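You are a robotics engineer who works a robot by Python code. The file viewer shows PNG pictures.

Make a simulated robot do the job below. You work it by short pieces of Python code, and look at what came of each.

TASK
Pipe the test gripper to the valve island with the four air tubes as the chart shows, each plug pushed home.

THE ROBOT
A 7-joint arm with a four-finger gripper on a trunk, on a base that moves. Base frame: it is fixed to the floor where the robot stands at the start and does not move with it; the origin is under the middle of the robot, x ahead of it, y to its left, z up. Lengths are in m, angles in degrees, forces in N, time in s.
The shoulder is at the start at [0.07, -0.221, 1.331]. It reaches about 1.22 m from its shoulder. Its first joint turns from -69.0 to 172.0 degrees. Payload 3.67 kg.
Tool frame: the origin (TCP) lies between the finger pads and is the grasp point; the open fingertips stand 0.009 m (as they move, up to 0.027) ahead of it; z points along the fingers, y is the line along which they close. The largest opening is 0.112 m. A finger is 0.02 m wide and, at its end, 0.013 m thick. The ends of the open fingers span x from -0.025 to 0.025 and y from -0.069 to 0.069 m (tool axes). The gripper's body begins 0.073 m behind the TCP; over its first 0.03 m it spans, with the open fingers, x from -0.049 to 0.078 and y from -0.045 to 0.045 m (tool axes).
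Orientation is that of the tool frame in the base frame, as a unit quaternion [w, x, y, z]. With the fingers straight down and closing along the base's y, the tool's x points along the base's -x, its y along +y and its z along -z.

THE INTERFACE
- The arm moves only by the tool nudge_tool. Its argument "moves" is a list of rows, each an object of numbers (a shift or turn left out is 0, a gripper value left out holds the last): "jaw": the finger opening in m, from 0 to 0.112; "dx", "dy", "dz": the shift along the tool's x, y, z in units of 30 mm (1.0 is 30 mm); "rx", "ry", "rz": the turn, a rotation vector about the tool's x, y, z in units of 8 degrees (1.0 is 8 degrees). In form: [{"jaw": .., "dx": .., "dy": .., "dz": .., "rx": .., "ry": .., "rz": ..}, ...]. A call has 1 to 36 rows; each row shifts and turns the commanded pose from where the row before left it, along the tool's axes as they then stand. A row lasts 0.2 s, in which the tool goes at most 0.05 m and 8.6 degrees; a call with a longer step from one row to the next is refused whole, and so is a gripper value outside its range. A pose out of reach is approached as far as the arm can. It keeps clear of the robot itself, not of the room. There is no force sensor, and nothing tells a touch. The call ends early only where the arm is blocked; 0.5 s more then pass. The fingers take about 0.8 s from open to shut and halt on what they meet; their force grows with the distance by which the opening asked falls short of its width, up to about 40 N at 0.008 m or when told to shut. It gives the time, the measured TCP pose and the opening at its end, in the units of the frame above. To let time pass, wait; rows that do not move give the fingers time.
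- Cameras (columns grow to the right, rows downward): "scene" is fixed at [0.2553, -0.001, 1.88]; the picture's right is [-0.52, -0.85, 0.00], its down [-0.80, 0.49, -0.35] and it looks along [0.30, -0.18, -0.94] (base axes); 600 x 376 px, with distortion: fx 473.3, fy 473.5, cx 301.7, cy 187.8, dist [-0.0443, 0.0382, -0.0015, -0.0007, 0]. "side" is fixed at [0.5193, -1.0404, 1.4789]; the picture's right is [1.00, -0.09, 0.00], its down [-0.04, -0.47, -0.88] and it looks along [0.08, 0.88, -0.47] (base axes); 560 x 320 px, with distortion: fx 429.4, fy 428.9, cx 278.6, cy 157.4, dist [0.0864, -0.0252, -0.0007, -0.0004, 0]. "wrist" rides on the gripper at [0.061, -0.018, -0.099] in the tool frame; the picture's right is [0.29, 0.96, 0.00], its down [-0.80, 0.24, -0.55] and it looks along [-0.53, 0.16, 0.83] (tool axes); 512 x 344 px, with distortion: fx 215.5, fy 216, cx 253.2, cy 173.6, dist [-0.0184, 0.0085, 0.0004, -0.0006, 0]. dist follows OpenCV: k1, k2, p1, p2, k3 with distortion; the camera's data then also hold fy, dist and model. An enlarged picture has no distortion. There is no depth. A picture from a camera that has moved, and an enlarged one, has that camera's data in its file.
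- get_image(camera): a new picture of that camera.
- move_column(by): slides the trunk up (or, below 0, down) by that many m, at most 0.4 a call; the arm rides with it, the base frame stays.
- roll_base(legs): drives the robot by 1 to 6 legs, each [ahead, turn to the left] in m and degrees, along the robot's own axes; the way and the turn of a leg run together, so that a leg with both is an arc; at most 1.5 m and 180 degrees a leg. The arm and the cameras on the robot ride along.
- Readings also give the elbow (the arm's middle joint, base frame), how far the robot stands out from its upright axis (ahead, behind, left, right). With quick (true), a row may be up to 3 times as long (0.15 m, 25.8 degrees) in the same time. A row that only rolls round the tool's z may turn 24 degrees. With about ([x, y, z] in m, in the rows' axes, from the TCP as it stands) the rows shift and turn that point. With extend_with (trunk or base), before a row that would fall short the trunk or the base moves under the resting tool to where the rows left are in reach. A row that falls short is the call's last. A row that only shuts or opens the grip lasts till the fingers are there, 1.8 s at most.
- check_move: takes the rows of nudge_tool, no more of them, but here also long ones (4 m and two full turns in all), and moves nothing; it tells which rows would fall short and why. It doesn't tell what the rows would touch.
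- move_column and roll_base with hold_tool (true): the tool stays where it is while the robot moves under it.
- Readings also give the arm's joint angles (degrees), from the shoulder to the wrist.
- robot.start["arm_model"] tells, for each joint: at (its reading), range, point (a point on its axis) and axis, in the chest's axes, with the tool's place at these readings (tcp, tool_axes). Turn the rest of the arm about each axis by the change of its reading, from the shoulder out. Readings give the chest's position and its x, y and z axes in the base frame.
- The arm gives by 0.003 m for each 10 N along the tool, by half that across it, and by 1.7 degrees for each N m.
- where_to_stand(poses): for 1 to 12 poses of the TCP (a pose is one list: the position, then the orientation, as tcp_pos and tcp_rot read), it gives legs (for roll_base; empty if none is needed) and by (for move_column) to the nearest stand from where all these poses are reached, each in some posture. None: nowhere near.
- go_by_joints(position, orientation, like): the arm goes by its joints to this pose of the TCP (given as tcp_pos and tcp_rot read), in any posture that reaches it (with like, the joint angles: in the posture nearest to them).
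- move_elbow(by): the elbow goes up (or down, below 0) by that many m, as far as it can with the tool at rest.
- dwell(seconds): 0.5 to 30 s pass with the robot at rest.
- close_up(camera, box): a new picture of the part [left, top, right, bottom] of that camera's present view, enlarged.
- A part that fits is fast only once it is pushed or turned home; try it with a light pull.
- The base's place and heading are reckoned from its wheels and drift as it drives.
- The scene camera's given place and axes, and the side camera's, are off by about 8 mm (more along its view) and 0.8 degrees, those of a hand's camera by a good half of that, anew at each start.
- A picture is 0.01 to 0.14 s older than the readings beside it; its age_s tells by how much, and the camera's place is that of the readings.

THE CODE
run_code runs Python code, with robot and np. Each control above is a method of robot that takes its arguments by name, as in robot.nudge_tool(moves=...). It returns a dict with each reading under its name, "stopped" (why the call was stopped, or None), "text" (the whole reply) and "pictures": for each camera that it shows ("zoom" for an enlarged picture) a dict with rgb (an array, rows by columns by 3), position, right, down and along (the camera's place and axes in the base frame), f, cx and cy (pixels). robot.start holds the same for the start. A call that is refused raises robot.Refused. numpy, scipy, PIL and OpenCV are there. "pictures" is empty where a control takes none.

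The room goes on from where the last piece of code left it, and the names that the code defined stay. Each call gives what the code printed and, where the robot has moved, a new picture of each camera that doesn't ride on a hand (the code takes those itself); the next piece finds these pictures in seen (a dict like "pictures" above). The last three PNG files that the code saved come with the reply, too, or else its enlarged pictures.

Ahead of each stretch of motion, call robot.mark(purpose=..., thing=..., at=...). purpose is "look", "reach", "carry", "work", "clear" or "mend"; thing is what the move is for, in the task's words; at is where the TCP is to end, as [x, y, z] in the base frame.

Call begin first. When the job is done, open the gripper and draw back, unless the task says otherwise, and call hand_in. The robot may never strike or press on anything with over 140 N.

Request:
begin()

```text
The code runs in /workdir/runs/start0.
t: 0.0
tcp_pos: [0.3901, -0.6706, 1.166]
tcp_rot: [0.0, 0.0, 1.0, 0.001]
opening: 0.1117
joint angles: [107.7, 111.3, 84.7, 121.7, 90.4, 102.9, -169.3]
elbow: [-0.0764, -0.7215, 1.2823]
trunk travel left (down, up): [-0.779, 0.061]
robot x, y, heading: [-0.0015, -0.0009, 0.0]
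stands out: [0.44, 0.28, 0.3, 0.791]
chest position: [-0.0007, -0.0029, 1.3305]
chest axes: [[1.0, 0.0, -0.0001], [0.0, 1.0, 0.0018], [0.0001, -0.0018, 1.0]]
at 0 s; pictures: scene, side
```

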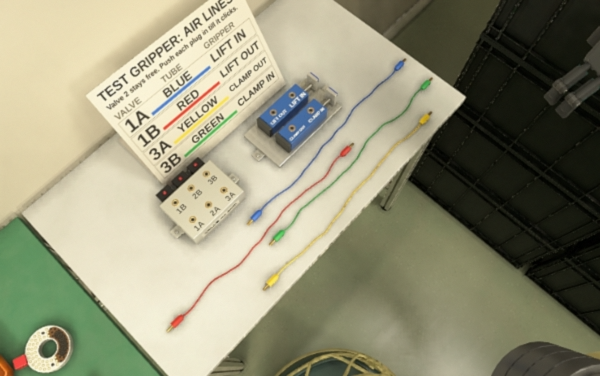

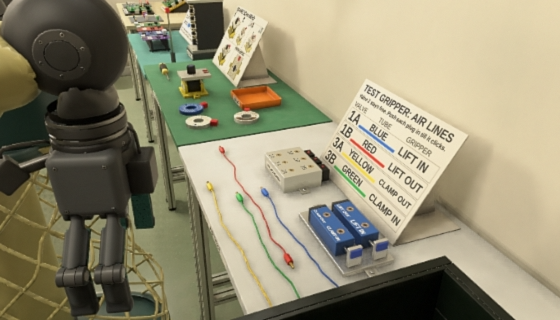

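```python
import pprint
print(robot.start.keys())
for k,v in robot.start.items():
    if k!='pictures': print(k, v)
for k,v in robot.start['pictures'].items():
    print(k,{a:b for a,b in v.items() if a!='rgb'})
r1=robot.close_up(camera='scene',box=[140,140,270,260])
r2=robot.close_up(camera='scene',box=[230,60,360,180])
r3=robot.close_up(camera='scene',box=[80,0,300,190])
print({a:b for a,b in r1['pictures']['zoom'].items() if a!='rgb'}, r1['pictures']['zoom']['rgb'].shape)
```

```text
dict_keys(['stopped', 'text', 't', 'tcp_pos', 'tcp_rot', 'opening', 'joint angles', 'elbow', 'trunk travel left (down, up)', 'robot x, y, heading', 'stands out', 'chest position', 'chest axes', 'pictures', 'arm_model'])
stopped None
text t: 0.0
tcp_pos: [0.3901, -0.6706, 1.166]
tcp_rot: [0.0, 0.0, 1.0, 0.001]
opening: 0.1117
joint angles: [107.7, 111.3, 84.7, 121.7, 90.4, 102.9, -169.3]
elbow: [-0.0764, -0.7215, 1.2823]
trunk travel left (down, up): [-0.779, 0.061]
robot x, y, heading: [-0.0015, -0.0009, 0.0]
stands out: [0.44, 0.28, 0.3, 0.791]
chest position: [-0.0007, -0.0029, 1.3305]
chest axes: [[1.0, 0.0, -0.0001], [0.0, 1.0, 0.0018], [0.0001, -0.0018, 1.0]]
t 0.0
tcp_pos [0.3901, -0.6706, 1.166]
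tcp_rot [0.0, 0.0, 1.0, 0.001]
opening 0.1117
joint angles [107.7, 111.3, 84.7, 121.7, 90.4, 102.9, -169.3]
elbow [-0.0764, -0.7215, 1.2823]
trunk travel left (down, up) [-0.779, 0.061]
robot x, y, heading [-0.0015, -0.0009, 0.0]
stands out [0.44, 0.28, 0.3, 0.791]
chest position [-0.0007, -0.0029, 1.3305]
chest axes [[1.0, 0.0, -0.0001], [0.0, 1.0, 0.0018], [0.0001, -0.0018, 1.0]]
arm_model {'at': [107.74, 111.3, 84.7, 121.66, 90.43, 102.91, -169.3], 'range': [[-66.0, 170.0], [-23.0, 147.0], [-147.0, 147.0], [2.0, 144.0], [-164.0, 164.0], [-115.0, 115.0], [-172.0, 172.0]], 'point': [[0.0699, -0.1338, 0.0002], [0.0699, -0.2191, 0.0003], [0.0159, -0.3645, -0.0167], [-0.0767, -0.7169, -0.0492], [0.0771, -0.725, -0.0145], [0.3897, -0.6657, 0.0584], [0.3897, -0.6659, 0.0034]], 'axis': [[0.0, -1.0, 0.0018], [0.3047, -0.0017, -0.9524], [-0.3461, -0.9319, -0.1091], [-0.2214, -0.0319, 0.9747], [0.9577, 0.1815, 0.2235], [-0.1857, 0.9826, -0.0024], [0.0005, -0.0023, -1.0]], 'slides': [False, False, False, False, False, False, False], 'tcp': [0.3898, -0.6663, -0.1631], 'tool_axes': [[-1.0, 0.0001, -0.0005], [0.0001, 1.0, -0.0023], [0.0005, -0.0023, -1.0]]}
scene {'position': array([ 2.553e-01, -1.000e-03,  1.880e+00]), 'right': array([-0.5189, -0.8548,  0.    ]), 'down': array([-0.7995,  0.4854, -0.3537]), 'along': array([ 0.3024, -0.1836, -0.9353]), 'f': 473.3, 'cx': 301.7, 'cy': 187.8, 'fy': 473.5, 'dist': array([-0.0443,  0.0382, -0.0015, -0.0007,  0.    ]), 'model': 'radial', 'age_s': 0.104}
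wrist {'position': array([ 0.328 , -0.6889,  1.2661]), 'right': array([-0.2876,  0.9577,  0.002 ]), 'down': array([0.7971, 0.2382, 0.5549]), 'along': array([ 0.531 ,  0.1613, -0.8319]), 'f': 215.5, 'cx': 253.2, 'cy': 173.6, 'fy': 216.0, 'dist': array([-0.0184,  0.0085,  0.0004, -0.0006,  0.    ]), 'model': 'radial', 'age_s': 0.096}
side {'position': array([ 0.5193, -1.0404,  1.4789]), 'right': array([ 0.9963, -0.0857,  0.    ]), 'down': array([-0.0404, -0.4701, -0.8817]), 'along': array([ 0.0756,  0.8784, -0.4719]), 'f': 429.4, 'cx': 278.6, 'cy': 157.4, 'fy': 428.9, 'dist': array([ 0.0864, -0.0252, -0.0007, -0.0004,  0.    ]), 'model': 'radial', 'age_s': 0.086}
{'position': array([ 2.553e-01, -1.000e-03,  1.880e+00]), 'right': array([-0.5189, -0.8548,  0.    ]), 'down': array([-0.7995,  0.4854, -0.3537]), 'along': array([ 0.3024, -0.1836, -0.9353]), 'f': 1478.2, 'cx': 603.2, 'cy': 149.7, 'age_s': 0.104} (377, 600, 3)
at 0 s; pictures: 002_zoom.png, 003_zoom.png, 004_zoom.png
```

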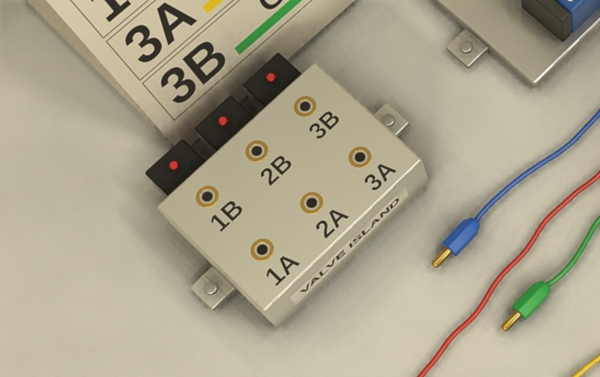

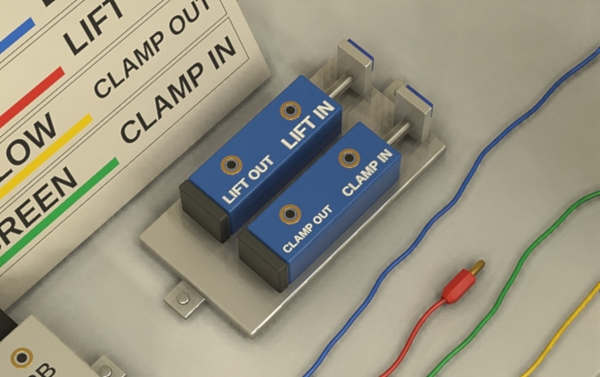

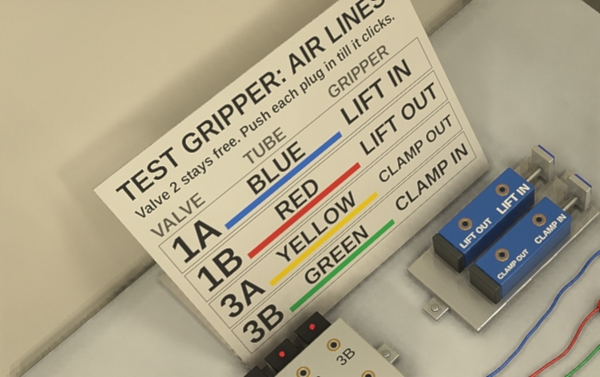

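```python
from PIL import Image
import cv2
def save(p,name,s=1):
    im=Image.fromarray(p['rgb'] if isinstance(p,dict) else p)
    if s!=1: im=im.resize((int(im.width*s),int(im.height*s)),Image.LANCZOS)
    im.save(name)
w=robot.get_image(camera='wrist')['pictures']['wrist']
save(w,'w.png',2)
s1=robot.close_up(camera='side',box=[250,130,345,200])['pictures']['zoom']
s2=robot.close_up(camera='side',box=[295,190,400,285])['pictures']['zoom']
save(s1,'s1.png',1.5);save(s2,'s2.png',1.5)
```

```text
at 0 s; pictures: w.png, s1.png, s2.png
```

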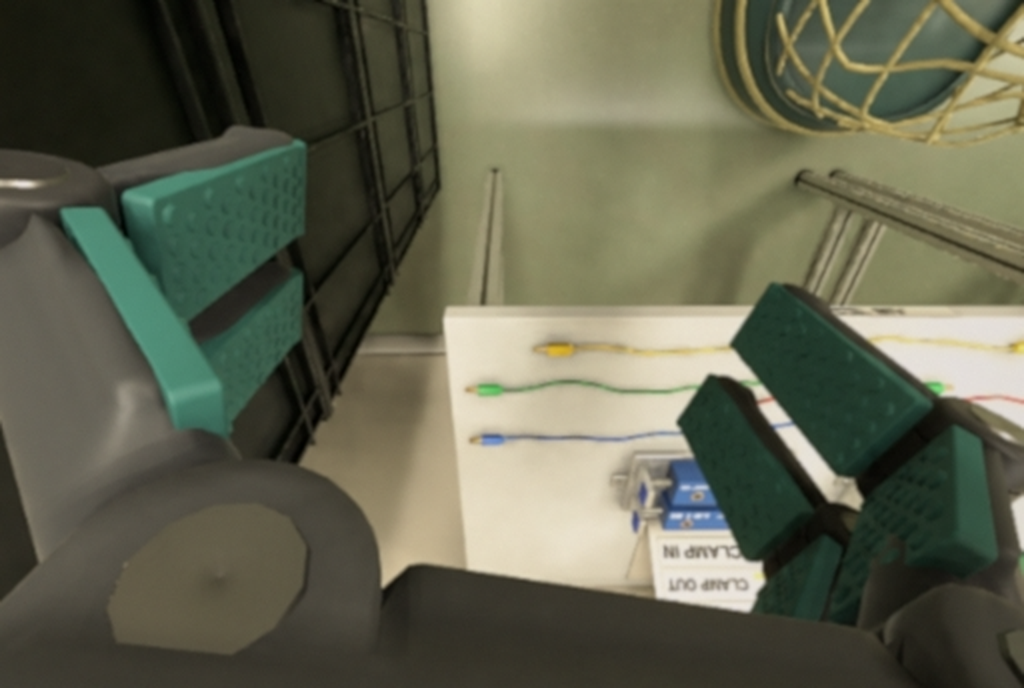

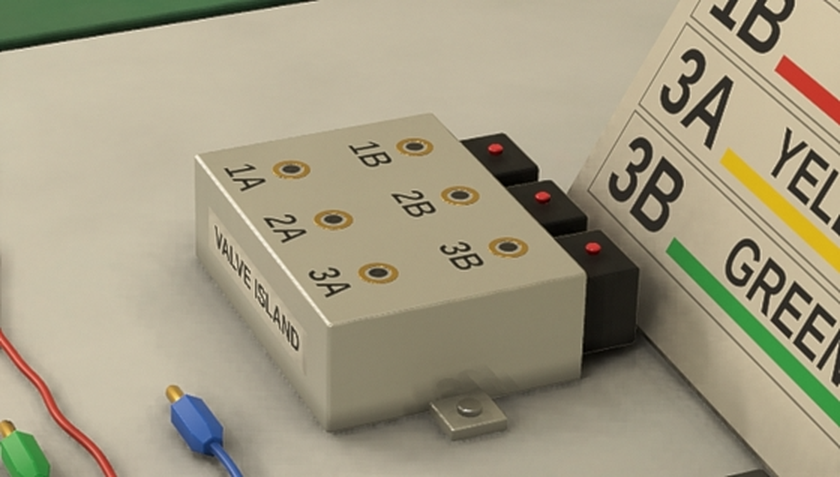

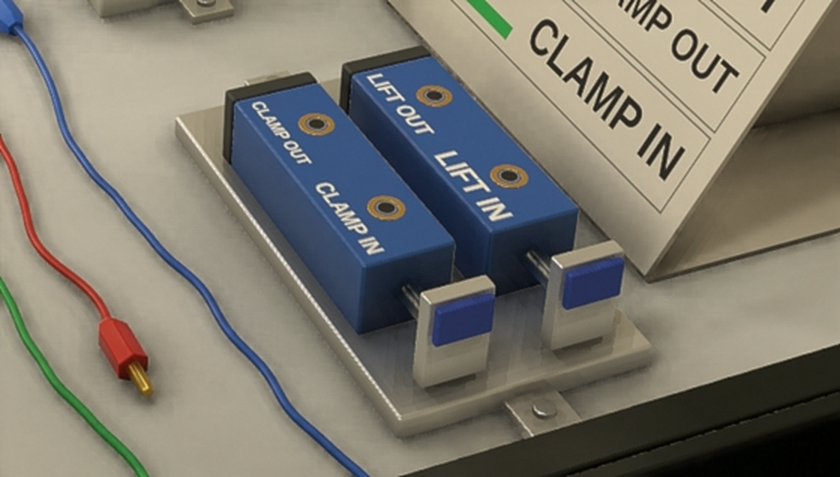

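```python
from scipy.spatial.transform import Rotation as Rot
from scipy.optimize import least_squares
np.set_printoptions(precision=4,suppress=True,linewidth=150)
def zoom(cam,c,hw,hh=None):
    W,H={'scene':(600,376),'side':(560,320),'wrist':(512,344)}[cam]
    if hh is None: hh=hw*H/W
    l=max(0,min(W-2*hw,c[0]-hw)); t=max(0,min(H-2*hh,c[1]-hh))
    return robot.close_up(camera=cam,box=[float(l),float(t),float(l+2*hw),float(t+2*hh)])['pictures']['zoom']
def camR(p): return np.array([p['right'],p['down'],p['along']]).T
def Kmat(p): return np.array([[p['f'],0,p['cx']],[0,p.get('fy',p['f']),p['cy']],[0,0,1.]])
def normpt(p,uv):
    d=p.get('dist',None)
    if d is None: d=np.zeros(5)
    return cv2.undistortPoints(np.array(uv,float).reshape(-1,1,2),Kmat(p),np.array(d,float)).reshape(-1,2)
def ray(p,uv):
    n=normpt(p,uv)[0]; d=camR(p)@np.array([n[0],n[1],1]); return np.array(p['position']),d/np.linalg.norm(d)
def proj(p,X):
    X=np.atleast_2d(X); c=(X-p['position'])@camR(p)
    d=p.get('dist',None)
    if d is None: d=np.zeros(5)
    return cv2.projectPoints(c.reshape(-1,1,3).astype(float),np.zeros(3),np.zeros(3),Kmat(p),np.array(d,float))[0].reshape(-1,2)
def onz(p,uv,z):
    o,d=ray(p,uv); return o+d*(z-o[2])/d[2]
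def tri(rays):
    A=np.zeros((3,3));b=np.zeros(3)
    for o,d in rays:
        M=np.eye(3)-np.outer(d,d);A+=M;b+=M@o
    X=np.linalg.solve(A,b)
    return X,[np.linalg.norm(np.cross(X-o,d)) for o,d in rays]
def montage(ims,name,cols=2,s=1):
    ims=[i['rgb'] if isinstance(i,dict) else i for i in ims]
    h=max(i.shape[0] for i in ims);w=max(i.shape[1] for i in ims)
    rows=(len(ims)+cols-1)//cols
    M=np.zeros((h*rows,w*cols,3),np.uint8)
    for k,i in enumerate(ims): M[(k//cols)*h:(k//cols)*h+i.shape[0],(k%cols)*w:(k%cols)*w+i.shape[1]]=i
    save(M,name,s)
Z={}
for n,c in dict(bL=(256,216),bR=(400,66),rL=(176,323),rR=(346,151),gL=(277,238),gR=(426,85),yL=(271,282),yR=(425,119)).items():
    Z['sc_'+n]=zoom('scene',c,40)
montage([Z['sc_'+n] for n in ['bL','bR','rL','rR']],'a.png')
montage([Z['sc_'+n] for n in ['gL','gR','yL','yR']],'b.png')
z=zoom('side',(95,240),130); save(z,'c.png',1.5)
print(Z['sc_bL']['f'],Z['sc_bL']['rgb'].shape)
```

```text
3543.5 (377, 600, 3)
at 0 s; pictures: a.png, b.png, c.png
```

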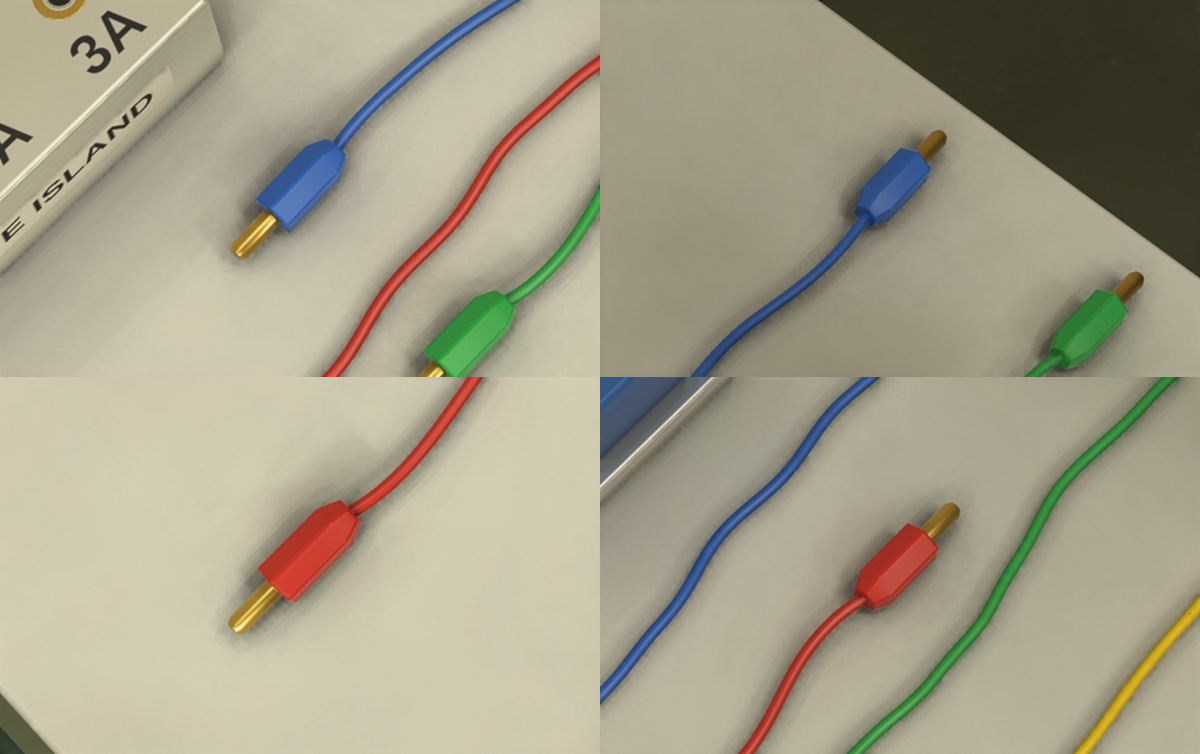

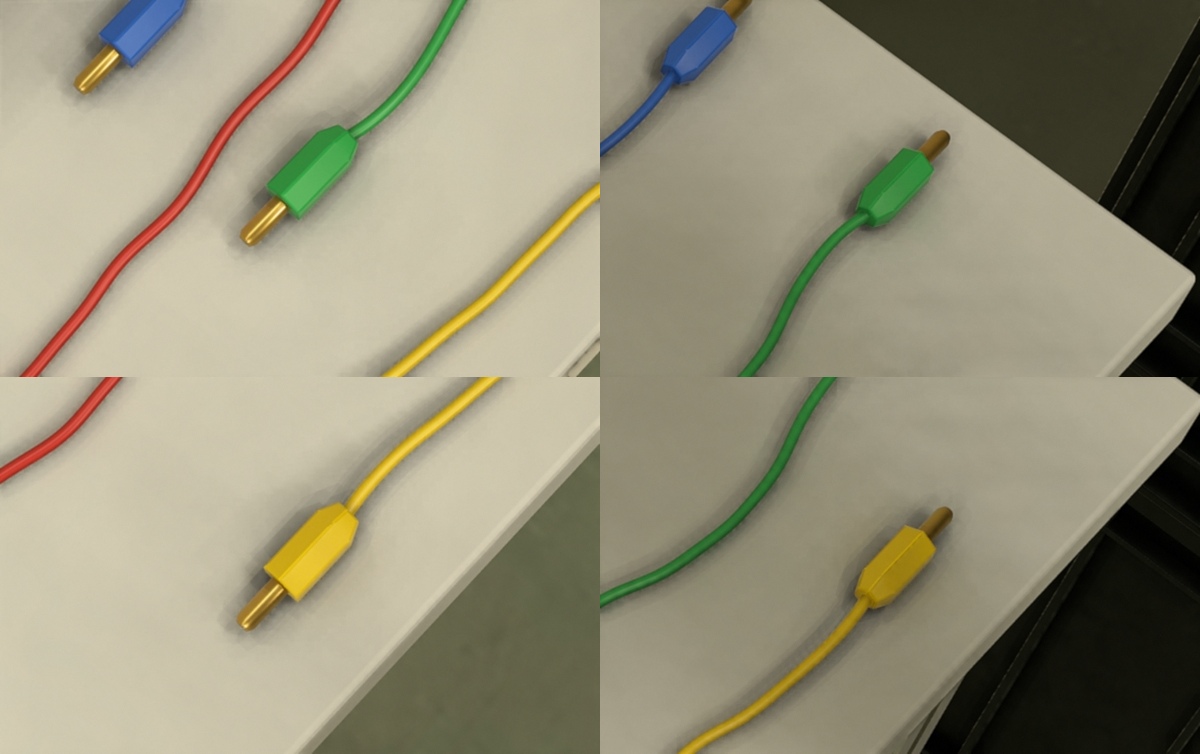

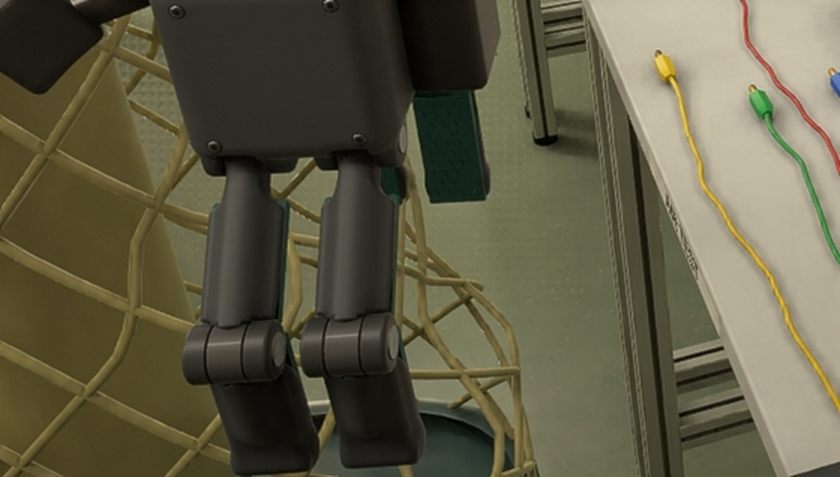

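```python
SC=robot.start['pictures']['scene'];SD=robot.start['pictures']['side']
def z2n(p,uv): return normpt(p,uv)[0]
def ringfit(p,uv,rad):
    # centre of gold ring near uv
    im=p['rgb'].astype(float);H,W=im.shape[:2]
    x0,y0=int(uv[0]),int(uv[1])
    sub=im[max(0,y0-rad):y0+rad,max(0,x0-rad):x0+rad]
    g=(sub[...,0]-sub[...,2])/(sub.sum(2)+30)
    thr=(np.percentile(g,97)+np.median(g))/2
    thr=max(thr,0.13)
    m=(g>thr).astype(np.uint8)
    m=cv2.morphologyEx(m,cv2.MORPH_CLOSE,np.ones((3,3),np.uint8))
    cs,_=cv2.findContours(m,cv2.RETR_EXTERNAL,cv2.CHAIN_APPROX_NONE)
    c=max(cs,key=cv2.contourArea)
    hull=cv2.convexHull(c); mm=np.zeros_like(m); cv2.fillConvexPoly(mm,hull,1)
    cs,_=cv2.findContours(mm,cv2.RETR_EXTERNAL,cv2.CHAIN_APPROX_NONE)
    e=cv2.fitEllipse(cs[0])
    return np.array([e[0][0]+max(0,x0-rad),e[0][1]+max(0,y0-rad)]),e[1]
zv=r1['pictures']['zoom'];zg=r2['pictures']['zoom']
sc0={'1A':(zv,(262,249)),'2A':(zv,(311,202)),'3A':(zv,(359,157)),'1B':(zv,(207,196)),'2B':(zv,(257,151)),'3B':(zv,(304,106)),
 'LO':(zg,(231,165)),'LI':(zg,(290,111)),'CO':(zg,(289,214)),'CI':(zg,(348,158))}
sd0={'1A':(s1,(291,169)),'2A':(s1,(333,219)),'3A':(s1,(378,272)),'1B':(s1,(414,146)),'2B':(s1,(460,195)),'3B':(s1,(508,246)),
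 'LO':(s2,(433,96)),'LI':(s2,(509,175)),'CO':(s2,(316,123)),'CI':(s2,(386,207))}
obs={'scene':{},'side':{}}
P0={}
for n in sc0:
    p,uv=sc0[n]; o,d=ray(p,uv); c=proj(SC,o+d)[0]; z=zoom('scene',c,45); u=proj(z,o+d)[0]; ua,ea=ringfit(z,u,26); ra=ray(z,ua); obs['scene'][n]=z2n(z,ua); fa=z['f']
    p,uv=sd0[n]; o,d=ray(p,np.array(uv)/1.5); c=proj(SD,o+d)[0]; z=zoom('side',c,45); u=proj(z,o+d)[0]; ub,eb=ringfit(z,u,24); rb=ray(z,ub); obs['side'][n]=z2n(z,ub)
    X,e=tri([ra,rb]);P0[n]=X
    print(n,X,np.round(e,4),'ring',max(ea)/fa*((X-SC['position'])@SC['along']),max(eb)/z['f']*((X-SD['position'])@SD['along']))
```

```text
1A [0.62   0.045  0.9075] [0.0082 0.0082] ring 0.01606948705445286 0.015436497006084614
2A [0.633  0.0008 0.907 ] [0.0078 0.0078] ring 0.015801948424111246 0.01576356536557988
3A [ 0.6462 -0.0436  0.9065] [0.0074 0.0074] ring 0.015685441568838103 0.0154796949042614
1B [0.674  0.0606 0.908 ] [0.008 0.008] ring 0.01609272425000934 0.015917518963169012
2B [0.687  0.0163 0.9075] [0.0078 0.0078] ring 0.015760691530331338 0.015508102960323943
3B [ 0.7002 -0.0282  0.9072] [0.0074 0.0074] ring 0.015632977930539704 0.015390815873159328
LO [ 0.7606 -0.233   0.9049] [0.0059 0.0059] ring 0.01532308423147089 0.015985191024565488
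LI [ 0.7788 -0.2949  0.9043] [0.0054 0.0054] ring 0.015306431493837156 0.015988940290237848
CO [ 0.7027 -0.2498  0.9043] [0.0059 0.0059] ring 0.015454926537665012 0.015826168826616124
CI [ 0.7208 -0.3117  0.9037] [0.0054 0.0054] ring 0.015538502260868099 0.0159159617389412
at 0 s; pictures: 034_zoom.png, 035_zoom.png, 036_zoom.png
```

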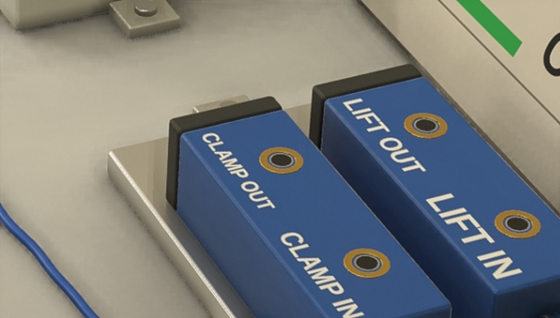

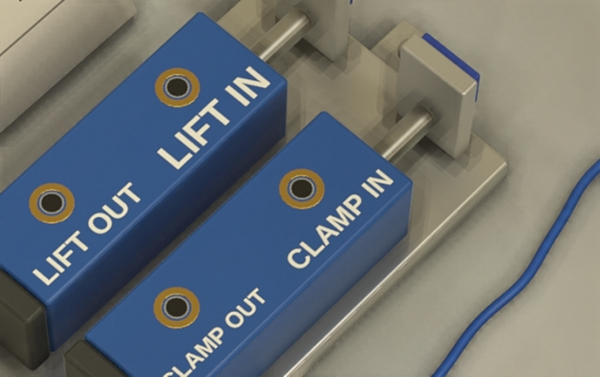

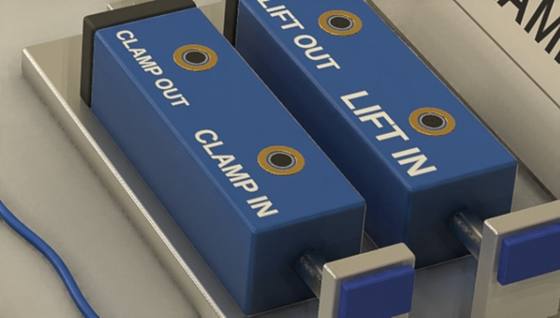

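```python
for n,c in dict(bL=(265,192),rL=(222,150),rR=(289,260),gL=(240,198),yL=(210,186)).items():
    Z['sd_'+n]=zoom('side',c,30)
montage([Z['sd_'+n] for n in ['bL','rL','rR','gL','yL']],'a.png')
for n,c in dict(a=(260,195),b=(345,245),c=(470,190)).items():
    Z['w0_'+n]=zoom('wrist',c,45)
montage([Z['w0_'+n] for n in 'abc'],'b.png')
print(Z['w0_a']['rgb'].shape,Z['sd_bL']['rgb'].shape)
print({a:b for a,b in Z['w0_a'].items() if a!='rgb'})
```

```text
(346, 512, 3) (318, 560, 3)
{'position': array([ 0.328 , -0.6889,  1.2661]), 'right': array([-0.2876,  0.9577,  0.002 ]), 'down': array([0.7971, 0.2382, 0.5549]), 'along': array([ 0.531 ,  0.1613, -0.8319]), 'f': 1224.0, 'cx': 217.0, 'cy': 51.3, 'age_s': 0.096}
at 0 s; pictures: a.png, b.png
```

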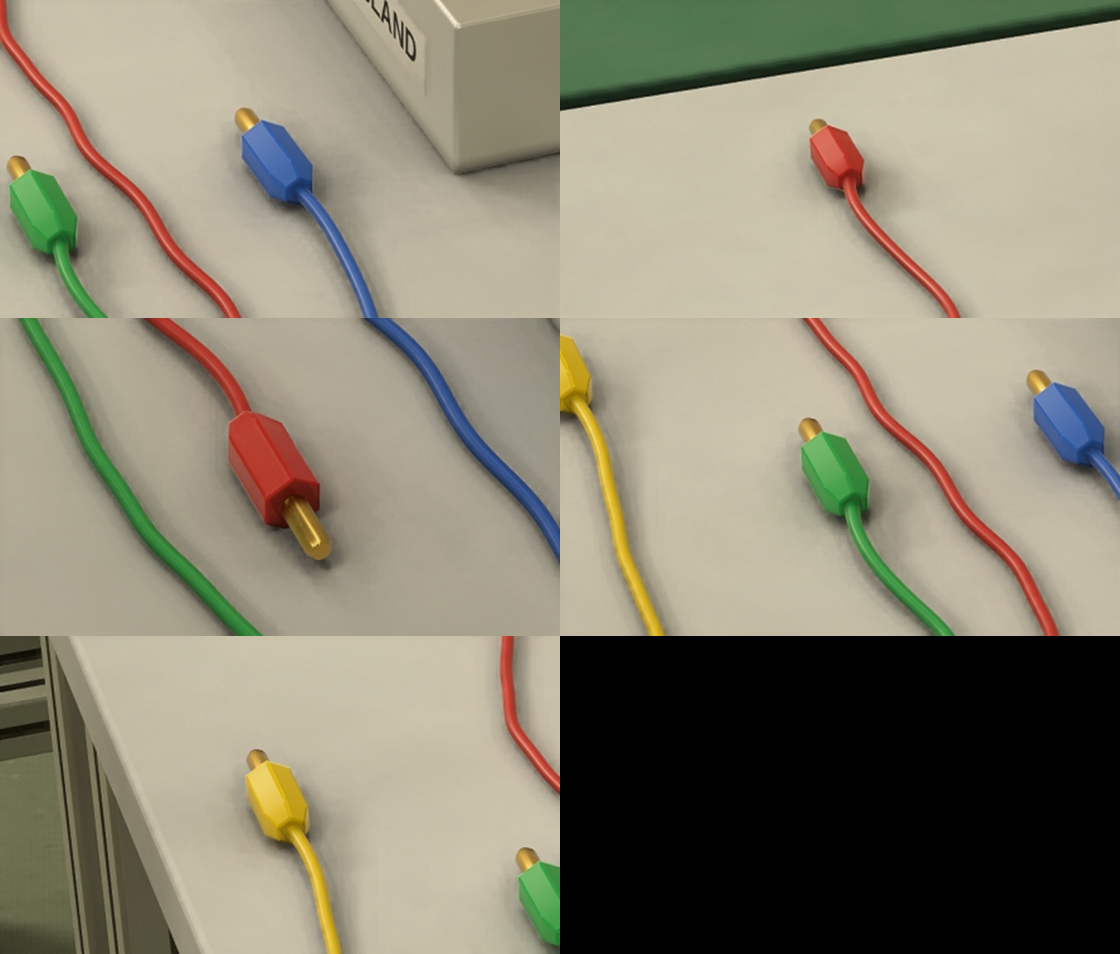

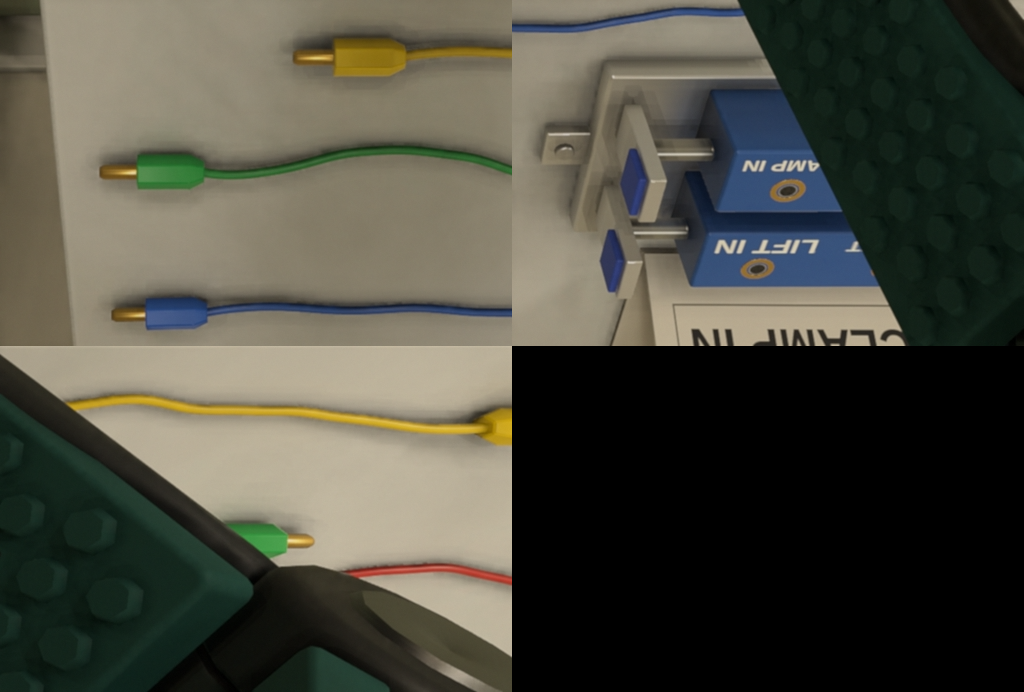

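```python
def T_of(pos,quat):
    T=np.eye(4);T[:3,:3]=Rot.from_quat([quat[1],quat[2],quat[3],quat[0]]).as_matrix();T[:3,3]=pos;return T
def Tr(r): return T_of(r['tcp_pos'],r['tcp_rot'])
def quat_of(R):
    q=Rot.from_matrix(R).as_quat(); return [q[3],q[0],q[1],q[2]]
def orth(R):
    u,s,vt=np.linalg.svd(R);return u@vt
def Tcam(p):
    T=np.eye(4);T[:3,:3]=orth(camR(p));T[:3,3]=p['position'];return T
OBS=[] # (cam, Tcam nominal, name, normalised uv, sigma)
def addobs(cam,p,name,uv,sig_px=1.5):
    OBS.append((cam,Tcam(p),name,z2n(p,uv),sig_px/p['f']))
for cam,p in (('scene',SC),('side',SD)):
    for n,v in obs[cam].items(): OBS.append((cam,Tcam(p),n,v,0.8/3000))
for n,(a,b) in dict(bL=((238,252),(339,146)),bR=((340,136),(266,218)),rL=((236,250),(352,137)),rR=((353,133),(266,222)),gL=((248,239),(351,135)),gR=((343,137),(267,216)),yL=((245,246),(351,133)),yR=((346,136),(266,222))).items():
    addobs('scene',Z['sc_'+n],n+'tip',a,3);addobs('scene',Z['sc_'+n],n+'tail',b,3)
for n,(a,b) in dict(bL=((244,116),(301,193)),rL=((258,125),(290,183)),rR=((319,231),(243,97)),gL=((249,108),(292,189)),yL=((256,121),(293,195))).items():
    addobs('side',Z['sd_'+n],n+'tip',a,3);addobs('side',Z['sd_'+n],n+'tail',b,3)
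for n,(a,b) in dict(yR=((296,58),(406,55)),gR=((102,172),(205,173)),bR=((114,315),(207,312))).items():
    addobs('wrist',Z['w0_a'],n+'tip',a,2);addobs('wrist',Z['w0_a'],n+'tail',b,2)
addobs('wrist',Z['w0_b'],'CI',(276,190),1);addobs('wrist',Z['w0_b'],'LI',(245,268),1)
addobs('wrist',Z['w0_c'],'gLtip',(312,195),2);addobs('wrist',Z['w0_c'],'yLtail',(484,82),2)
def dT(v):
    T=np.eye(4);T[:3,:3]=Rot.from_rotvec(v[3:]).as_matrix();T[:3,3]=v[:3];return T
CAL={c:np.zeros(6) for c in ('scene','side','wrist')}
PTS={}
def BA(verbose=True):
    global CAL,PTS
    names=sorted({o[2] for o in OBS}); idx={n:i for i,n in enumerate(names)}
    X0=[]
    for n in names:
        if n in PTS: X0.append(PTS[n]);continue
        o=[o for o in OBS if o[2]==n][0]; d=o[1][:3,:3]@np.array([*o[3],1]); z=0.905 if n in P0 else 0.86
        X0.append(o[1][:3,3]+d*(z-o[1][2,3])/d[2])
    cams=['scene','side','wrist']
    sig={'scene':[.005,.005,.008]+[np.radians(.5)]*3,'side':[.005,.005,.008]+[np.radians(.5)]*3,'wrist':[.003,.003,.004]+[np.radians(.3)]*3}
    def res(x,ret=False):
        C={c:dT(x[6*i:6*i+6]) for i,c in enumerate(cams)};X=x[18:].reshape(-1,3);r=[]
        for cam,T,n,uv,s in OBS:
            TT=T@C[cam];c=(X[idx[n]]-TT[:3,3])@TT[:3,:3]; r+=list((c[:2]/c[2]-uv)/s)
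        if ret: return np.array(r).reshape(-1,2)
        for i,c in enumerate(cams): r+=list(x[6*i:6*i+6]/sig[c])
        for grp,s in (([n for n in names if n.endswith('tip') or n.endswith('tail')],.0007),(['1A','2A','3A','1B','2B','3B'],.0001),(['LO','LI','CO','CI'],.0001)):
            zz=np.array([X[idx[n],2] for n in grp]); r+=list((zz-zz.mean())/s)
        return np.array(r)
    x0=np.concatenate([CAL[c] for c in cams]+[np.ravel(X0)])
    s=least_squares(res,x0,x_scale=0.01,loss='soft_l1',f_scale=2)
    cov=np.linalg.inv(s.jac.T@s.jac);sd=np.sqrt(np.diag(cov))
    CAL={c:s.x[6*i:6*i+6] for i,c in enumerate(cams)};PTS={n:s.x[18+3*i:21+3*i] for n,i in idx.items()}
    if verbose:
        for c in cams: print(c,CAL[c][:3]*1000,np.degrees(CAL[c][3:]))
        for n,i in idx.items(): print(n,PTS[n],np.round(sd[18+3*i:21+3*i]*1000,1))
        rr=res(s.x,True);print('rms',np.sqrt((rr**2).mean()),[(OBS[i][0],OBS[i][2],np.round(rr[i],1)) for i in range(len(rr)) if np.abs(rr[i]).max()>2.2])
BA()
for n in ['bL','bR','rL','rR','gL','gR','yL','yR']:
    d=PTS[n+'tip']-PTS[n+'tail'];print(n,np.linalg.norm(d),np.degrees(np.arctan2(d[1],d[0])))
for c in 'bryg': print(c,np.linalg.norm(PTS[c+'Ltail']-PTS[c+'Rtail']))
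```

```text
scene [ 2.4349  4.5498 -3.6649] [-0.1074  0.3539 -0.762 ]
side [-1.6201 -3.4873  1.8706] [-0.1185  0.2107 -0.0025]
wrist [-1.6     1.1475  3.4615] [-0.1253 -0.2072  0.259 ]
1A [0.6153 0.043  0.906 ] [4.8 5.9 5.2]
1B [0.6694 0.0589 0.906 ] [5.1 6.1 5.2]
2A [ 0.6285 -0.0014  0.906 ] [4.7 5.6 5.2]
2B [0.6825 0.0145 0.906 ] [5.  5.8 5.2]
3A [ 0.6417 -0.0459  0.906 ] [4.7 5.3 5.2]
3B [ 0.6957 -0.0301  0.906 ] [5.  5.5 5.2]
CI [ 0.7169 -0.314   0.9051] [4.5 4.  5.1]
CO [ 0.6986 -0.2521  0.9051] [4.5 4.2 5.1]
LI [ 0.7749 -0.2969  0.9051] [4.9 4.2 5.1]
LO [ 0.7567 -0.2349  0.9051] [4.9 4.4 5.1]
bLtail [ 0.5732 -0.0982  0.8623] [4.4 5.  5.5]
bLtip [ 0.5594 -0.0563  0.8623] [4.5 5.3 5.5]
bRtail [ 0.7289 -0.5765  0.8623] [4.7 3.5 5.5]
bRtip [ 0.7432 -0.6173  0.8624] [4.8 3.5 5.5]
gLtail [ 0.5055 -0.1184  0.8623] [4.1 4.8 5.5]
gLtip [ 0.4934 -0.0762  0.8624] [4.2 5.1 5.4]
gRtail [ 0.6495 -0.6008  0.8626] [4.2 3.3 5.5]
gRtip [ 0.6618 -0.6423  0.8624] [4.3 3.4 5.5]
rLtail [0.4526 0.156  0.8622] [4.8 6.7 5.5]
rLtip [0.441  0.1975 0.8626] [4.9 7.  5.5]
rRtail [ 0.5962 -0.3267  0.863 ] [4.1 3.8 5.5]
rRtip [ 0.6087 -0.3692  0.8619] [4.  3.7 5.5]
yLtail [ 0.4275 -0.0585  0.8624] [4.1 5.2 5.4]
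yLtip [ 0.4146 -0.0164  0.8624] [4.2 5.4 5.5]
yRtail [ 0.5701 -0.5407  0.8623] [3.8 3.2 5.5]
yRtip [ 0.5833 -0.5823  0.8625] [3.9 3.2 5.5]
rms 0.2589988923564683 []
bL 0.04417393587690416 108.17323481521538
bR 0.04329087337188693 -70.80692940142549
rL 0.04302395137508507 105.57309175583029
rR 0.044311767635803266 -73.58150719062625
gL 0.04382054010399042 105.98870860402134
gR 0.04328818897213577 -73.57725429473541
yL 0.04402237862011276 106.96984119657196
yR 0.043571926938199515 -72.48161461857343
b 0.5029510419195009
r 0.5036859203742781
y 0.5028881719709624
g 0.5035081748649948
at 0 s; pictures: none, as the robot has not moved
```

```python
def cal(cam,p):
    T=Tcam(p)@dT(CAL[cam]);q=dict(p);q['position']=T[:3,3];q['right']=T[:3,0];q['down']=T[:3,1];q['along']=T[:3,2];return q
z=robot.close_up(camera='side',box=[0,0,200,320])['pictures']['zoom'];print(z['rgb'].shape)
za=robot.close_up(camera='side',box=[0,0,200,114])['pictures']['zoom']
zb=robot.close_up(camera='side',box=[0,105,200,219])['pictures']['zoom']
zc=robot.close_up(camera='side',box=[0,206,200,320])['pictures']['zoom']
montage([za,zb,zc],'a.png',1,1.2)
z1=zoom('side',(289,260),14);z2=zoom('side',(265,192),14);z3=zoom('wrist',(243,195),18);z4=zoom('scene',(176,323),16)
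montage([z1,z2,z3,z4],'b.png')
z5=zoom('scene',(520,90),80); z6=zoom('scene',(500,220),100);montage([z5,z6],'c.png',1,1.3)
```

```text
(318, 560, 3)
at 0 s; pictures: a.png, b.png, c.png
```

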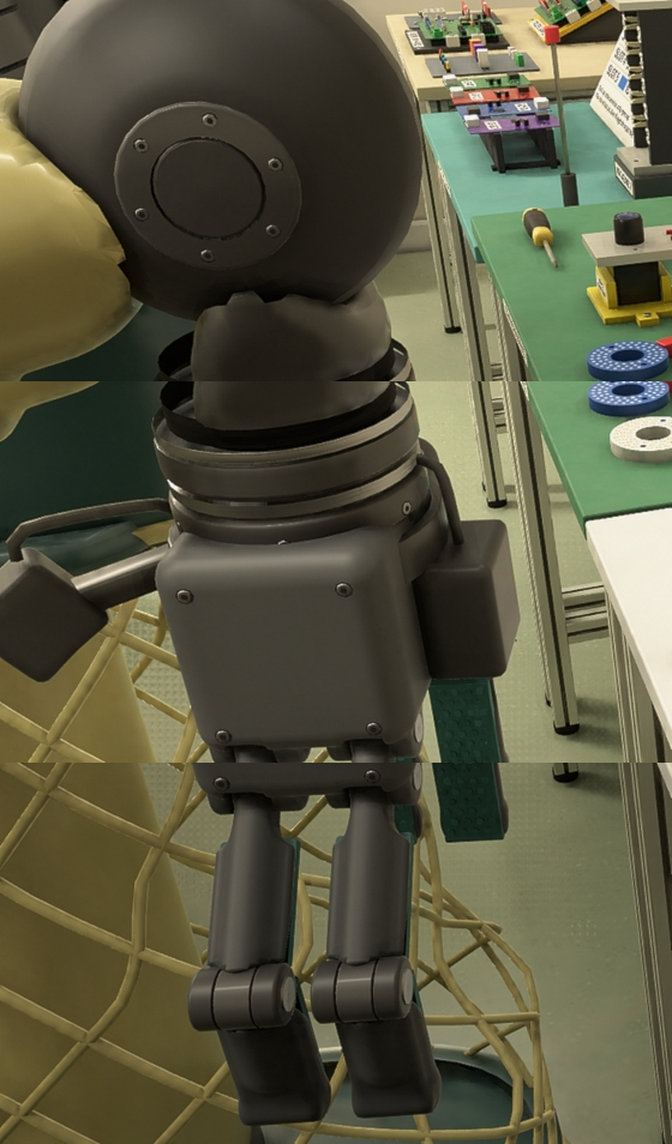

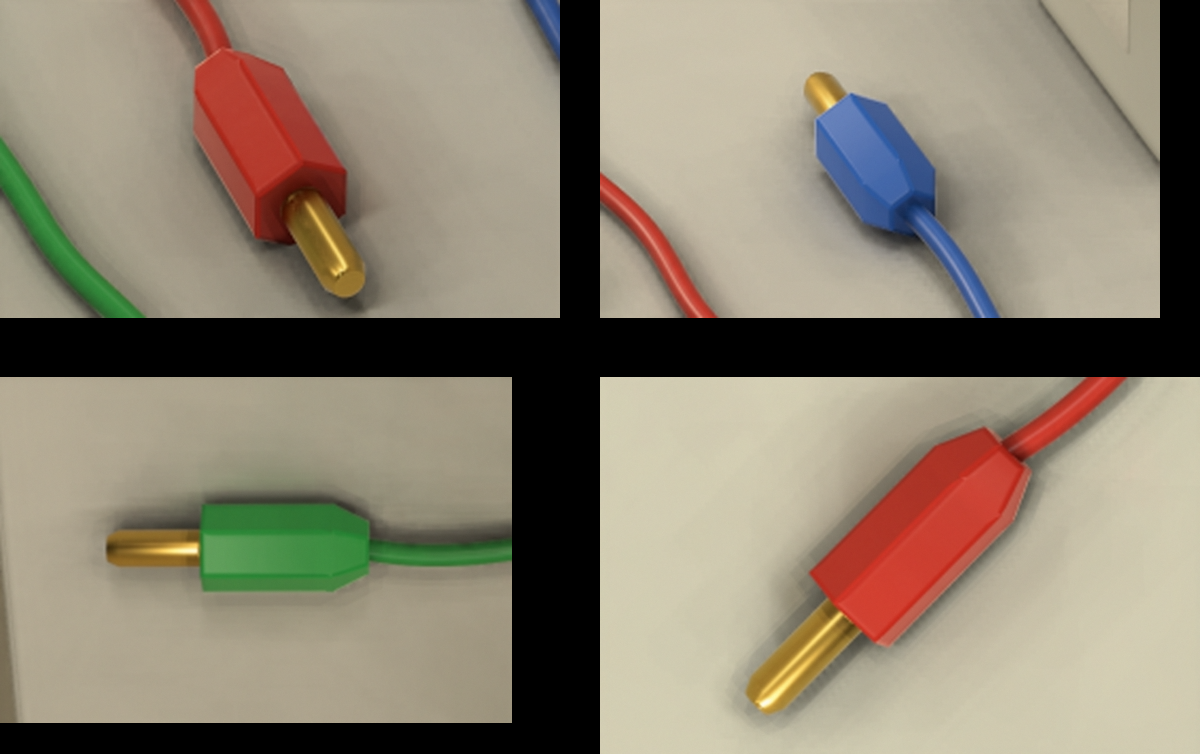

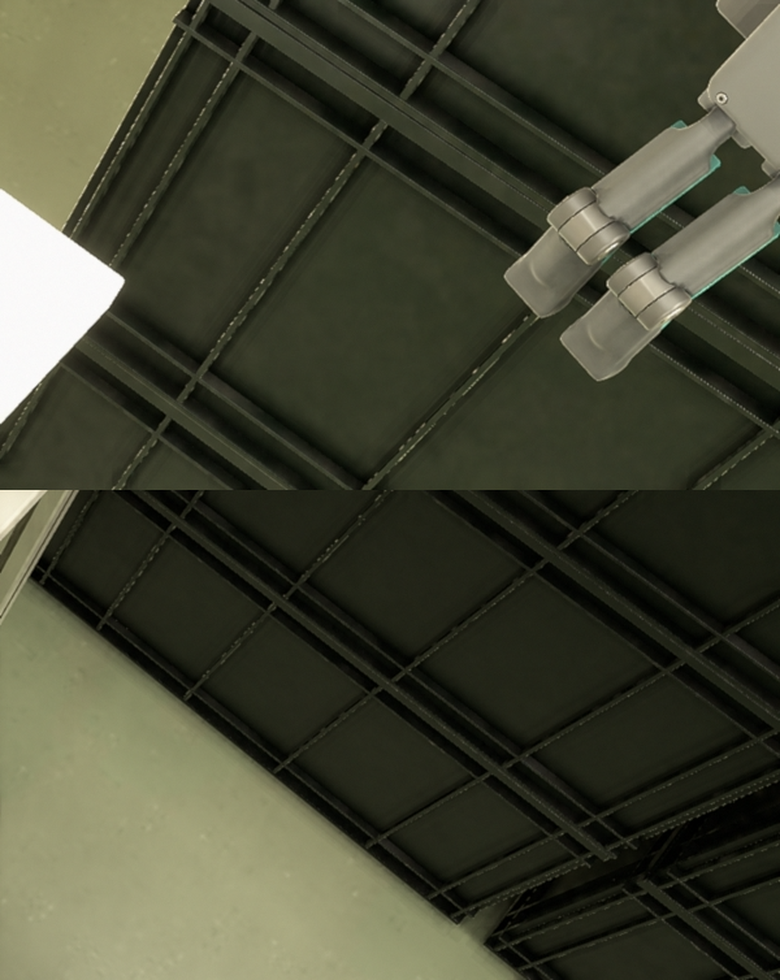

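```python
ed=(PTS['1B']-PTS['1A']+PTS['3B']-PTS['3A']+PTS['LO']-PTS['CO']+PTS['LI']-PTS['CI']);ed[2]=0;ed/=np.linalg.norm(ed);er=np.array([ed[1],-ed[0],0]);HD=np.degrees(np.arctan2(ed[1],ed[0]));print('heading',HD)
def dr(X): return np.array([X@ed,X@er,X[2]])
def xyz(d,r,z): return ed*d+er*r+np.array([0,0,z])
for n in PTS: print(n,dr(PTS[n]))
S=cal('scene',SC);D=cal('side',SD)
print('table corner',dr(onz(S,(466,97),.855)),dr(onz(S,(215,372),.855)),dr(onz(S,(22,212),.855)))
c5=cal('scene',z5);c6=cal('scene',z6)
for uv in [(40,575),(455,920),(510,965)]:
    X=onz(c6,(uv[0]/1.3,uv[1]/1.3-377),0.0);print('crate foot',X,dr(X))
# crate top corner in the side view
for z in (0.9,1.0,1.05,1.1,1.15,1.2):
    print(z,dr(onz(D,(444,257),z)),dr(onz(D,(232,320),z)))
# chart corners
for a,b in [((86,95),(365,79)),((286,83),(392,246))]:
    X,e=tri([ray(S,a),ray(D,b)]);print('chart',dr(X),e)
# hand outline in plane of the tool
T0=Tr(robot.start)
def ony(p,uv,y):
    o,d=ray(p,uv);return o+d*(y-o[1])/d[1]
ca,cb,cc=[cal('side',q) for q in (za,zb,zc)]
for nm,p,uv,y in [('ballL',ca,(20,150),-.67),('ballR',ca,(421,150),-.67),('ringL',cb,(155,450-381.6),-.67),('ringR',cb,(420,430-381.6),-.67),('boxR top',cb,(510,530-381.6),-.67),('boxR bot',cb,(515,670-381.6),-.67),('f1',cc,(243,1120-763),-.727),('f1b',cc,(328,1120-763),-.727),('f2',cc,(355,1112-763),-.727),('f2b',cc,(438,1112-763),-.727),('kn',cc,(190,1000-763),-.735),('kn',cc,(302,1000-763),-.735),('kn',cc,(312,990-763),-.735),('kn',cc,(413,990-763),-.735)]:
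    X=ony(p,np.array(uv)/1.2,y);print(nm,(np.linalg.inv(T0)@np.append(X,1))[:3])
```

```text
heading 16.433131930200627
1A [0.6024 0.1329 0.906 ]
1B [0.6587 0.1328 0.906 ]
2A [0.6024 0.1792 0.906 ]
2B [0.6587 0.1791 0.906 ]
3A [0.6025 0.2256 0.906 ]
3B [0.6588 0.2256 0.906 ]
CI [0.5988 0.504  0.9051]
CO [0.5988 0.4394 0.9051]
LI [0.6593 0.504  0.9051]
LO [0.6593 0.4394 0.9051]
bLtail [0.522  0.2564 0.8623]
bLtip [0.5206 0.2122 0.8623]
bRtail [0.5361 0.7591 0.8623]
bRtip [0.5382 0.8024 0.8624]
gLtail [0.4514 0.2565 0.8623]
gLtip [0.4517 0.2127 0.8624]
gRtail [0.453  0.76   0.8626]
gRtip [0.453  0.8033 0.8624]
rLtail [ 0.4782 -0.0216  0.8622]
rLtip [ 0.4789 -0.0647  0.8626]
rRtail [0.4794 0.482  0.863 ]
rRtip [0.4794 0.5263 0.8619]
yLtail [0.3935 0.177  0.8624]
yLtip [0.3931 0.133  0.8624]
yRtail [0.3939 0.6799 0.8623]
yRtip [0.3947 0.7235 0.8625]
table corner [0.3575 0.8237 0.855 ] [ 0.3502 -0.0525  0.855 ] [ 0.9191 -0.1189  0.855 ]
crate foot [ 0.6456 -0.8021  0.    ] [0.3923 0.952  0.    ]
crate foot [ 0.1057 -0.9525  0.    ] [-0.1681  0.9435  0.    ]
crate foot [ 0.0399 -0.9715  0.    ] [-0.2365  0.9431  0.    ]
0.9 [0.7527 0.6427 0.9   ] [0.319  0.6402 0.9   ]
1.0 [0.6582 0.7284 1.    ] [0.2991 0.7264 1.    ]
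1.05 [0.6109 0.7713 1.05  ] [0.2891 0.7695 1.05  ]
1.1 [0.5637 0.8142 1.1   ] [0.2792 0.8126 1.1   ]
1.15 [0.5164 0.8571 1.15  ] [0.2693 0.8557 1.15  ]
1.2 [0.4691 0.9    1.2   ] [0.2593 0.8988 1.2   ]
chart [0.8565 0.1476 1.1048] [np.float64(0.0016299619563052016), np.float64(0.0016299619563052232)]
chart [0.7122 0.5387 0.8589] [np.float64(0.001604066446393757), np.float64(0.0016040664463940486)]
ballL [ 0.0569  0.0011 -0.2289]
ballR [-0.0371  0.0011 -0.227 ]
ringL [ 0.0431  0.0009 -0.1585]
ringR [-0.0261  0.0009 -0.1617]
boxR top [-0.0457  0.0009 -0.1307]
boxR bot [-0.0411  0.0008 -0.0847]
f1 [ 0.0384 -0.0564  0.0108]
f1b [ 0.0152 -0.0564  0.013 ]
f2 [ 0.0072 -0.0564  0.0106]
f2b [-0.0158 -0.0564  0.0128]
kn [ 0.0381 -0.0643 -0.0424]
kn [ 0.0099 -0.0643 -0.0401]
kn [ 0.0067 -0.0643 -0.0434]
kn [-0.0191 -0.0643 -0.0413]
at 0 s; pictures: none, as the robot has not moved
```

```python
AM=robot.start['arm_model']
UP=np.array([0,0,1.])
def hv(h): return np.array([np.cos(np.radians(h)),np.sin(np.radians(h)),0])
def mkT(R,p):
    T=np.eye(4);T[:3,:3]=R;T[:3,3]=p;return T
ALPHA=5.
def R_pick(h,al=None):
    al=np.radians(ALPHA if al is None else al);a=hv(h)
    z=np.sin(al)*a-np.cos(al)*UP;x=-(np.cos(al)*a+np.sin(al)*UP);return np.array([x,np.cross(z,x),z]).T
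def R_ins(h,al=None):
    al=np.radians(ALPHA if al is None else al);f=hv(h)
    z=np.cos(al)*f-np.sin(al)*UP;x=np.cos(al)*UP+np.sin(al)*f;return np.array([x,np.cross(z,x),z]).T
ZT=0.027
def F_tool(clear=0.001,margin=0.003,h=0.0073,al=None):
    al=np.radians(ALPHA if al is None else al)
    a=np.array([-np.cos(al),0,np.sin(al)]);u=np.array([-np.sin(al),0,-np.cos(al)])
    aF=np.array([-.025,0,ZT])@a+margin;uF=np.array([.025,0,ZT])@u-clear+h
    return a*aF+u*uF
print(F_tool())
def FK(q,chest):
    T=np.eye(4);pts=[]
    for i in range(7):
        p=np.array(AM['point'][i]);ax=np.array(AM['axis'][i]);ax=ax/np.linalg.norm(ax)
        pts.append((T@np.append(p,1))[:3]+chest)
        R=Rot.from_rotvec(ax*np.radians(q[i]-AM['at'][i])).as_matrix();T=T@mkT(R,p-R@p)
    T=T@mkT(orth(np.array(AM['tool_axes']).T),AM['tcp']);T[:3,3]+=chest
    return T,np.array(pts)
from scipy.interpolate import BSpline
def path(Ts,vmax=0.045,wmax=8.0,ease=2.0,n=400,rk=None):
    # Ts: control poses; position is a clamped B-spline over them, rotation is blended in the same way
    P=np.array([T[:3,3] for T in Ts]);m=len(Ts);k=min(2,m-1)
    t=np.r_[[0]*k,np.linspace(0,1,m-k+1),[1]*k];s=np.linspace(0,1,n)
    B=BSpline(t,np.eye(m),k)(s);pos=B@P
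    Rs=[Rot.from_matrix(T[:3,:3]) for T in Ts];om=[(Rs[i-1].inv()*Rs[i]).as_rotvec() for i in range(1,m)]
    C=np.cumsum(B[:,::-1],1)[:,::-1]
    R=Rot.from_matrix(np.repeat(Ts[0][None,:3,:3],n,0))
    for i in range(1,m): R=R*Rot.from_rotvec(C[:,i:i+1]*om[i-1])
    dp=np.linalg.norm(np.diff(pos,axis=0),axis=1);da=np.degrees((R[:-1].inv()*R[1:]).magnitude())
    c=np.r_[0,np.cumsum(np.maximum(dp/vmax,da/wmax)+1e-9)];L=c[-1]
    N=max(1,int(np.ceil(L+min(ease,max(L,0.5)))))
    e=min(ease,N/2);tt=np.linspace(0,N,2001);v=np.clip(np.minimum(tt,N-tt)/e,0,1);u=np.r_[0,np.cumsum((v[1:]+v[:-1])/2)];u=u/u[-1]*L
    si=np.interp(np.interp(np.arange(1,N+1),tt,u),c,s)
    from scipy.spatial.transform import Slerp
    RR=Slerp(s,R)(np.clip(si,0,1)).as_matrix()
    return [mkT(RR[i],[np.interp(si[i],s,pos[:,j]) for j in range(3)]) for i in range(N)]
def rows_of(T0,poses,jaw=None):
    rows=[];T=T0
    for i,Tn in enumerate(poses):
        d=T[:3,:3].T@(Tn[:3,3]-T[:3,3])/0.03;r=np.degrees(Rot.from_matrix(T[:3,:3].T@Tn[:3,:3]).as_rotvec())/8
        row=dict(zip(['dx','dy','dz','rx','ry','rz'],map(float,np.r_[d,r])))
        if jaw is not None:
            j=jaw[i] if hasattr(jaw,'__len__') else jaw
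            if j is not None: row['jaw']=float(j)
        rows.append(row);T=Tn
    return rows
CMD=Tr(robot.start);LAST=robot.start
def perr(T,M): return (M[:3,3]-T[:3,3])*1000,np.degrees(Rot.from_matrix(M[:3,:3]@T[:3,:3].T).as_rotvec())
def go(poses,jaw=None):
    global CMD,LAST
    r=robot.nudge_tool(moves=rows_of(CMD,poses,jaw));LAST=r;CMD=poses[-1].copy()
    e=perr(CMD,Tr(r));print('t',r['t'],'rows',len(poses),'stopped',r['stopped'],'tcp',r['tcp_pos'],'open',r['opening'],'err mm',np.round(e[0],1),'deg',np.round(e[1],2),'\n  q',r['joint angles'],'elbow',r['elbow'],'chest',r['chest position'])
    return r
def plugF(n):
    a=PTS[n+'tip']-PTS[n+'tail'];a[2]=0;a/=np.linalg.norm(a);c=(PTS[n+'tip']+PTS[n+'tail'])/2
    return c+a*0.006,np.degrees(np.arctan2(a[1],a[0]))
def T_pick(F,h,Ft=None):
    R=R_pick(h);return mkT(R,F-R@(F_tool() if Ft is None else Ft))
def T_ins(P,h,Ft=None):
    R=R_ins(h);return mkT(R,P-R@(F_tool() if Ft is None else Ft))
def up(T,dz=0,v=None):
    T=T.copy();T[2,3]+=dz
    if v is not None:T[:3,3]+=v
    return T
def chk(Ts):
    r=robot.check_move(moves=rows_of(CMD,Ts));print(r['text']);return r
seq=[]
for n,p in [('rR','LO'),('gL','3B'),('yL','3A'),('yR','CO')]:
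    A=T_pick(*plugF(n));B=T_ins(PTS[p],HD);seq.append([up(A,.08),A,up(A,.08),up(B,.05),B,up(B,.05)])
chk(seq[0]+seq[1]); 
A=T_pick(*plugF('rL'));B=T_ins(PTS['1B'],HD)
chk(seq[0][:1]+[up(seq[0][3],.05),up(A,.08),A,up(A,.08),up(B,.05),B])
# tubes near the red right plug
def tubepts(p,col,z=0.8575):
    hsv=cv2.cvtColor(p['rgb'],cv2.COLOR_RGB2HSV).astype(int);h,s=hsv[...,0],hsv[...,1]
    m={'r':((h<8)|(h>172))&(s>130),'g':(h>50)&(h<80)&(s>110),'b':(h>100)&(h<125)&(s>110),'y':(h>20)&(h<30)&(s>170)}[col]
    vv,uu=np.nonzero(m);nn=normpt(p,np.c_[uu,vv]);d=np.c_[nn,np.ones(len(nn))]@camR(p).T;X=p['position']+d*((z-p['position'][2])/d[:,2])[:,None]
    return np.c_[X@ed,X@er]
for col in 'gb':
    t=tubepts(cal('scene',Z['sc_rR']),col)
    print(col,[(r,round(np.median(t[abs(t[:,1]-r)<.002,0]),4)) for r in (.45,.46,.47,.48,.49,.50,.51)])
```

```text
[-0.0282  0.      0.0253]
every row is in reach
every row is in reach
g [(0.45, np.float64(0.4479)), (0.46, np.float64(0.4471)), (0.47, np.float64(0.4463)), (0.48, np.float64(0.4466)), (0.49, np.float64(0.4473)), (0.5, np.float64(0.4478)), (0.51, np.float64(0.4495))]
b [(0.45, np.float64(0.5243)), (0.46, np.float64(0.5271)), (0.47, np.float64(0.5288)), (0.48, np.float64(0.5868)), (0.49, np.float64(0.5866)), (0.5, np.float64(0.5281)), (0.51, np.float64(0.5293))]
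at 0 s; pictures: scene, side
```

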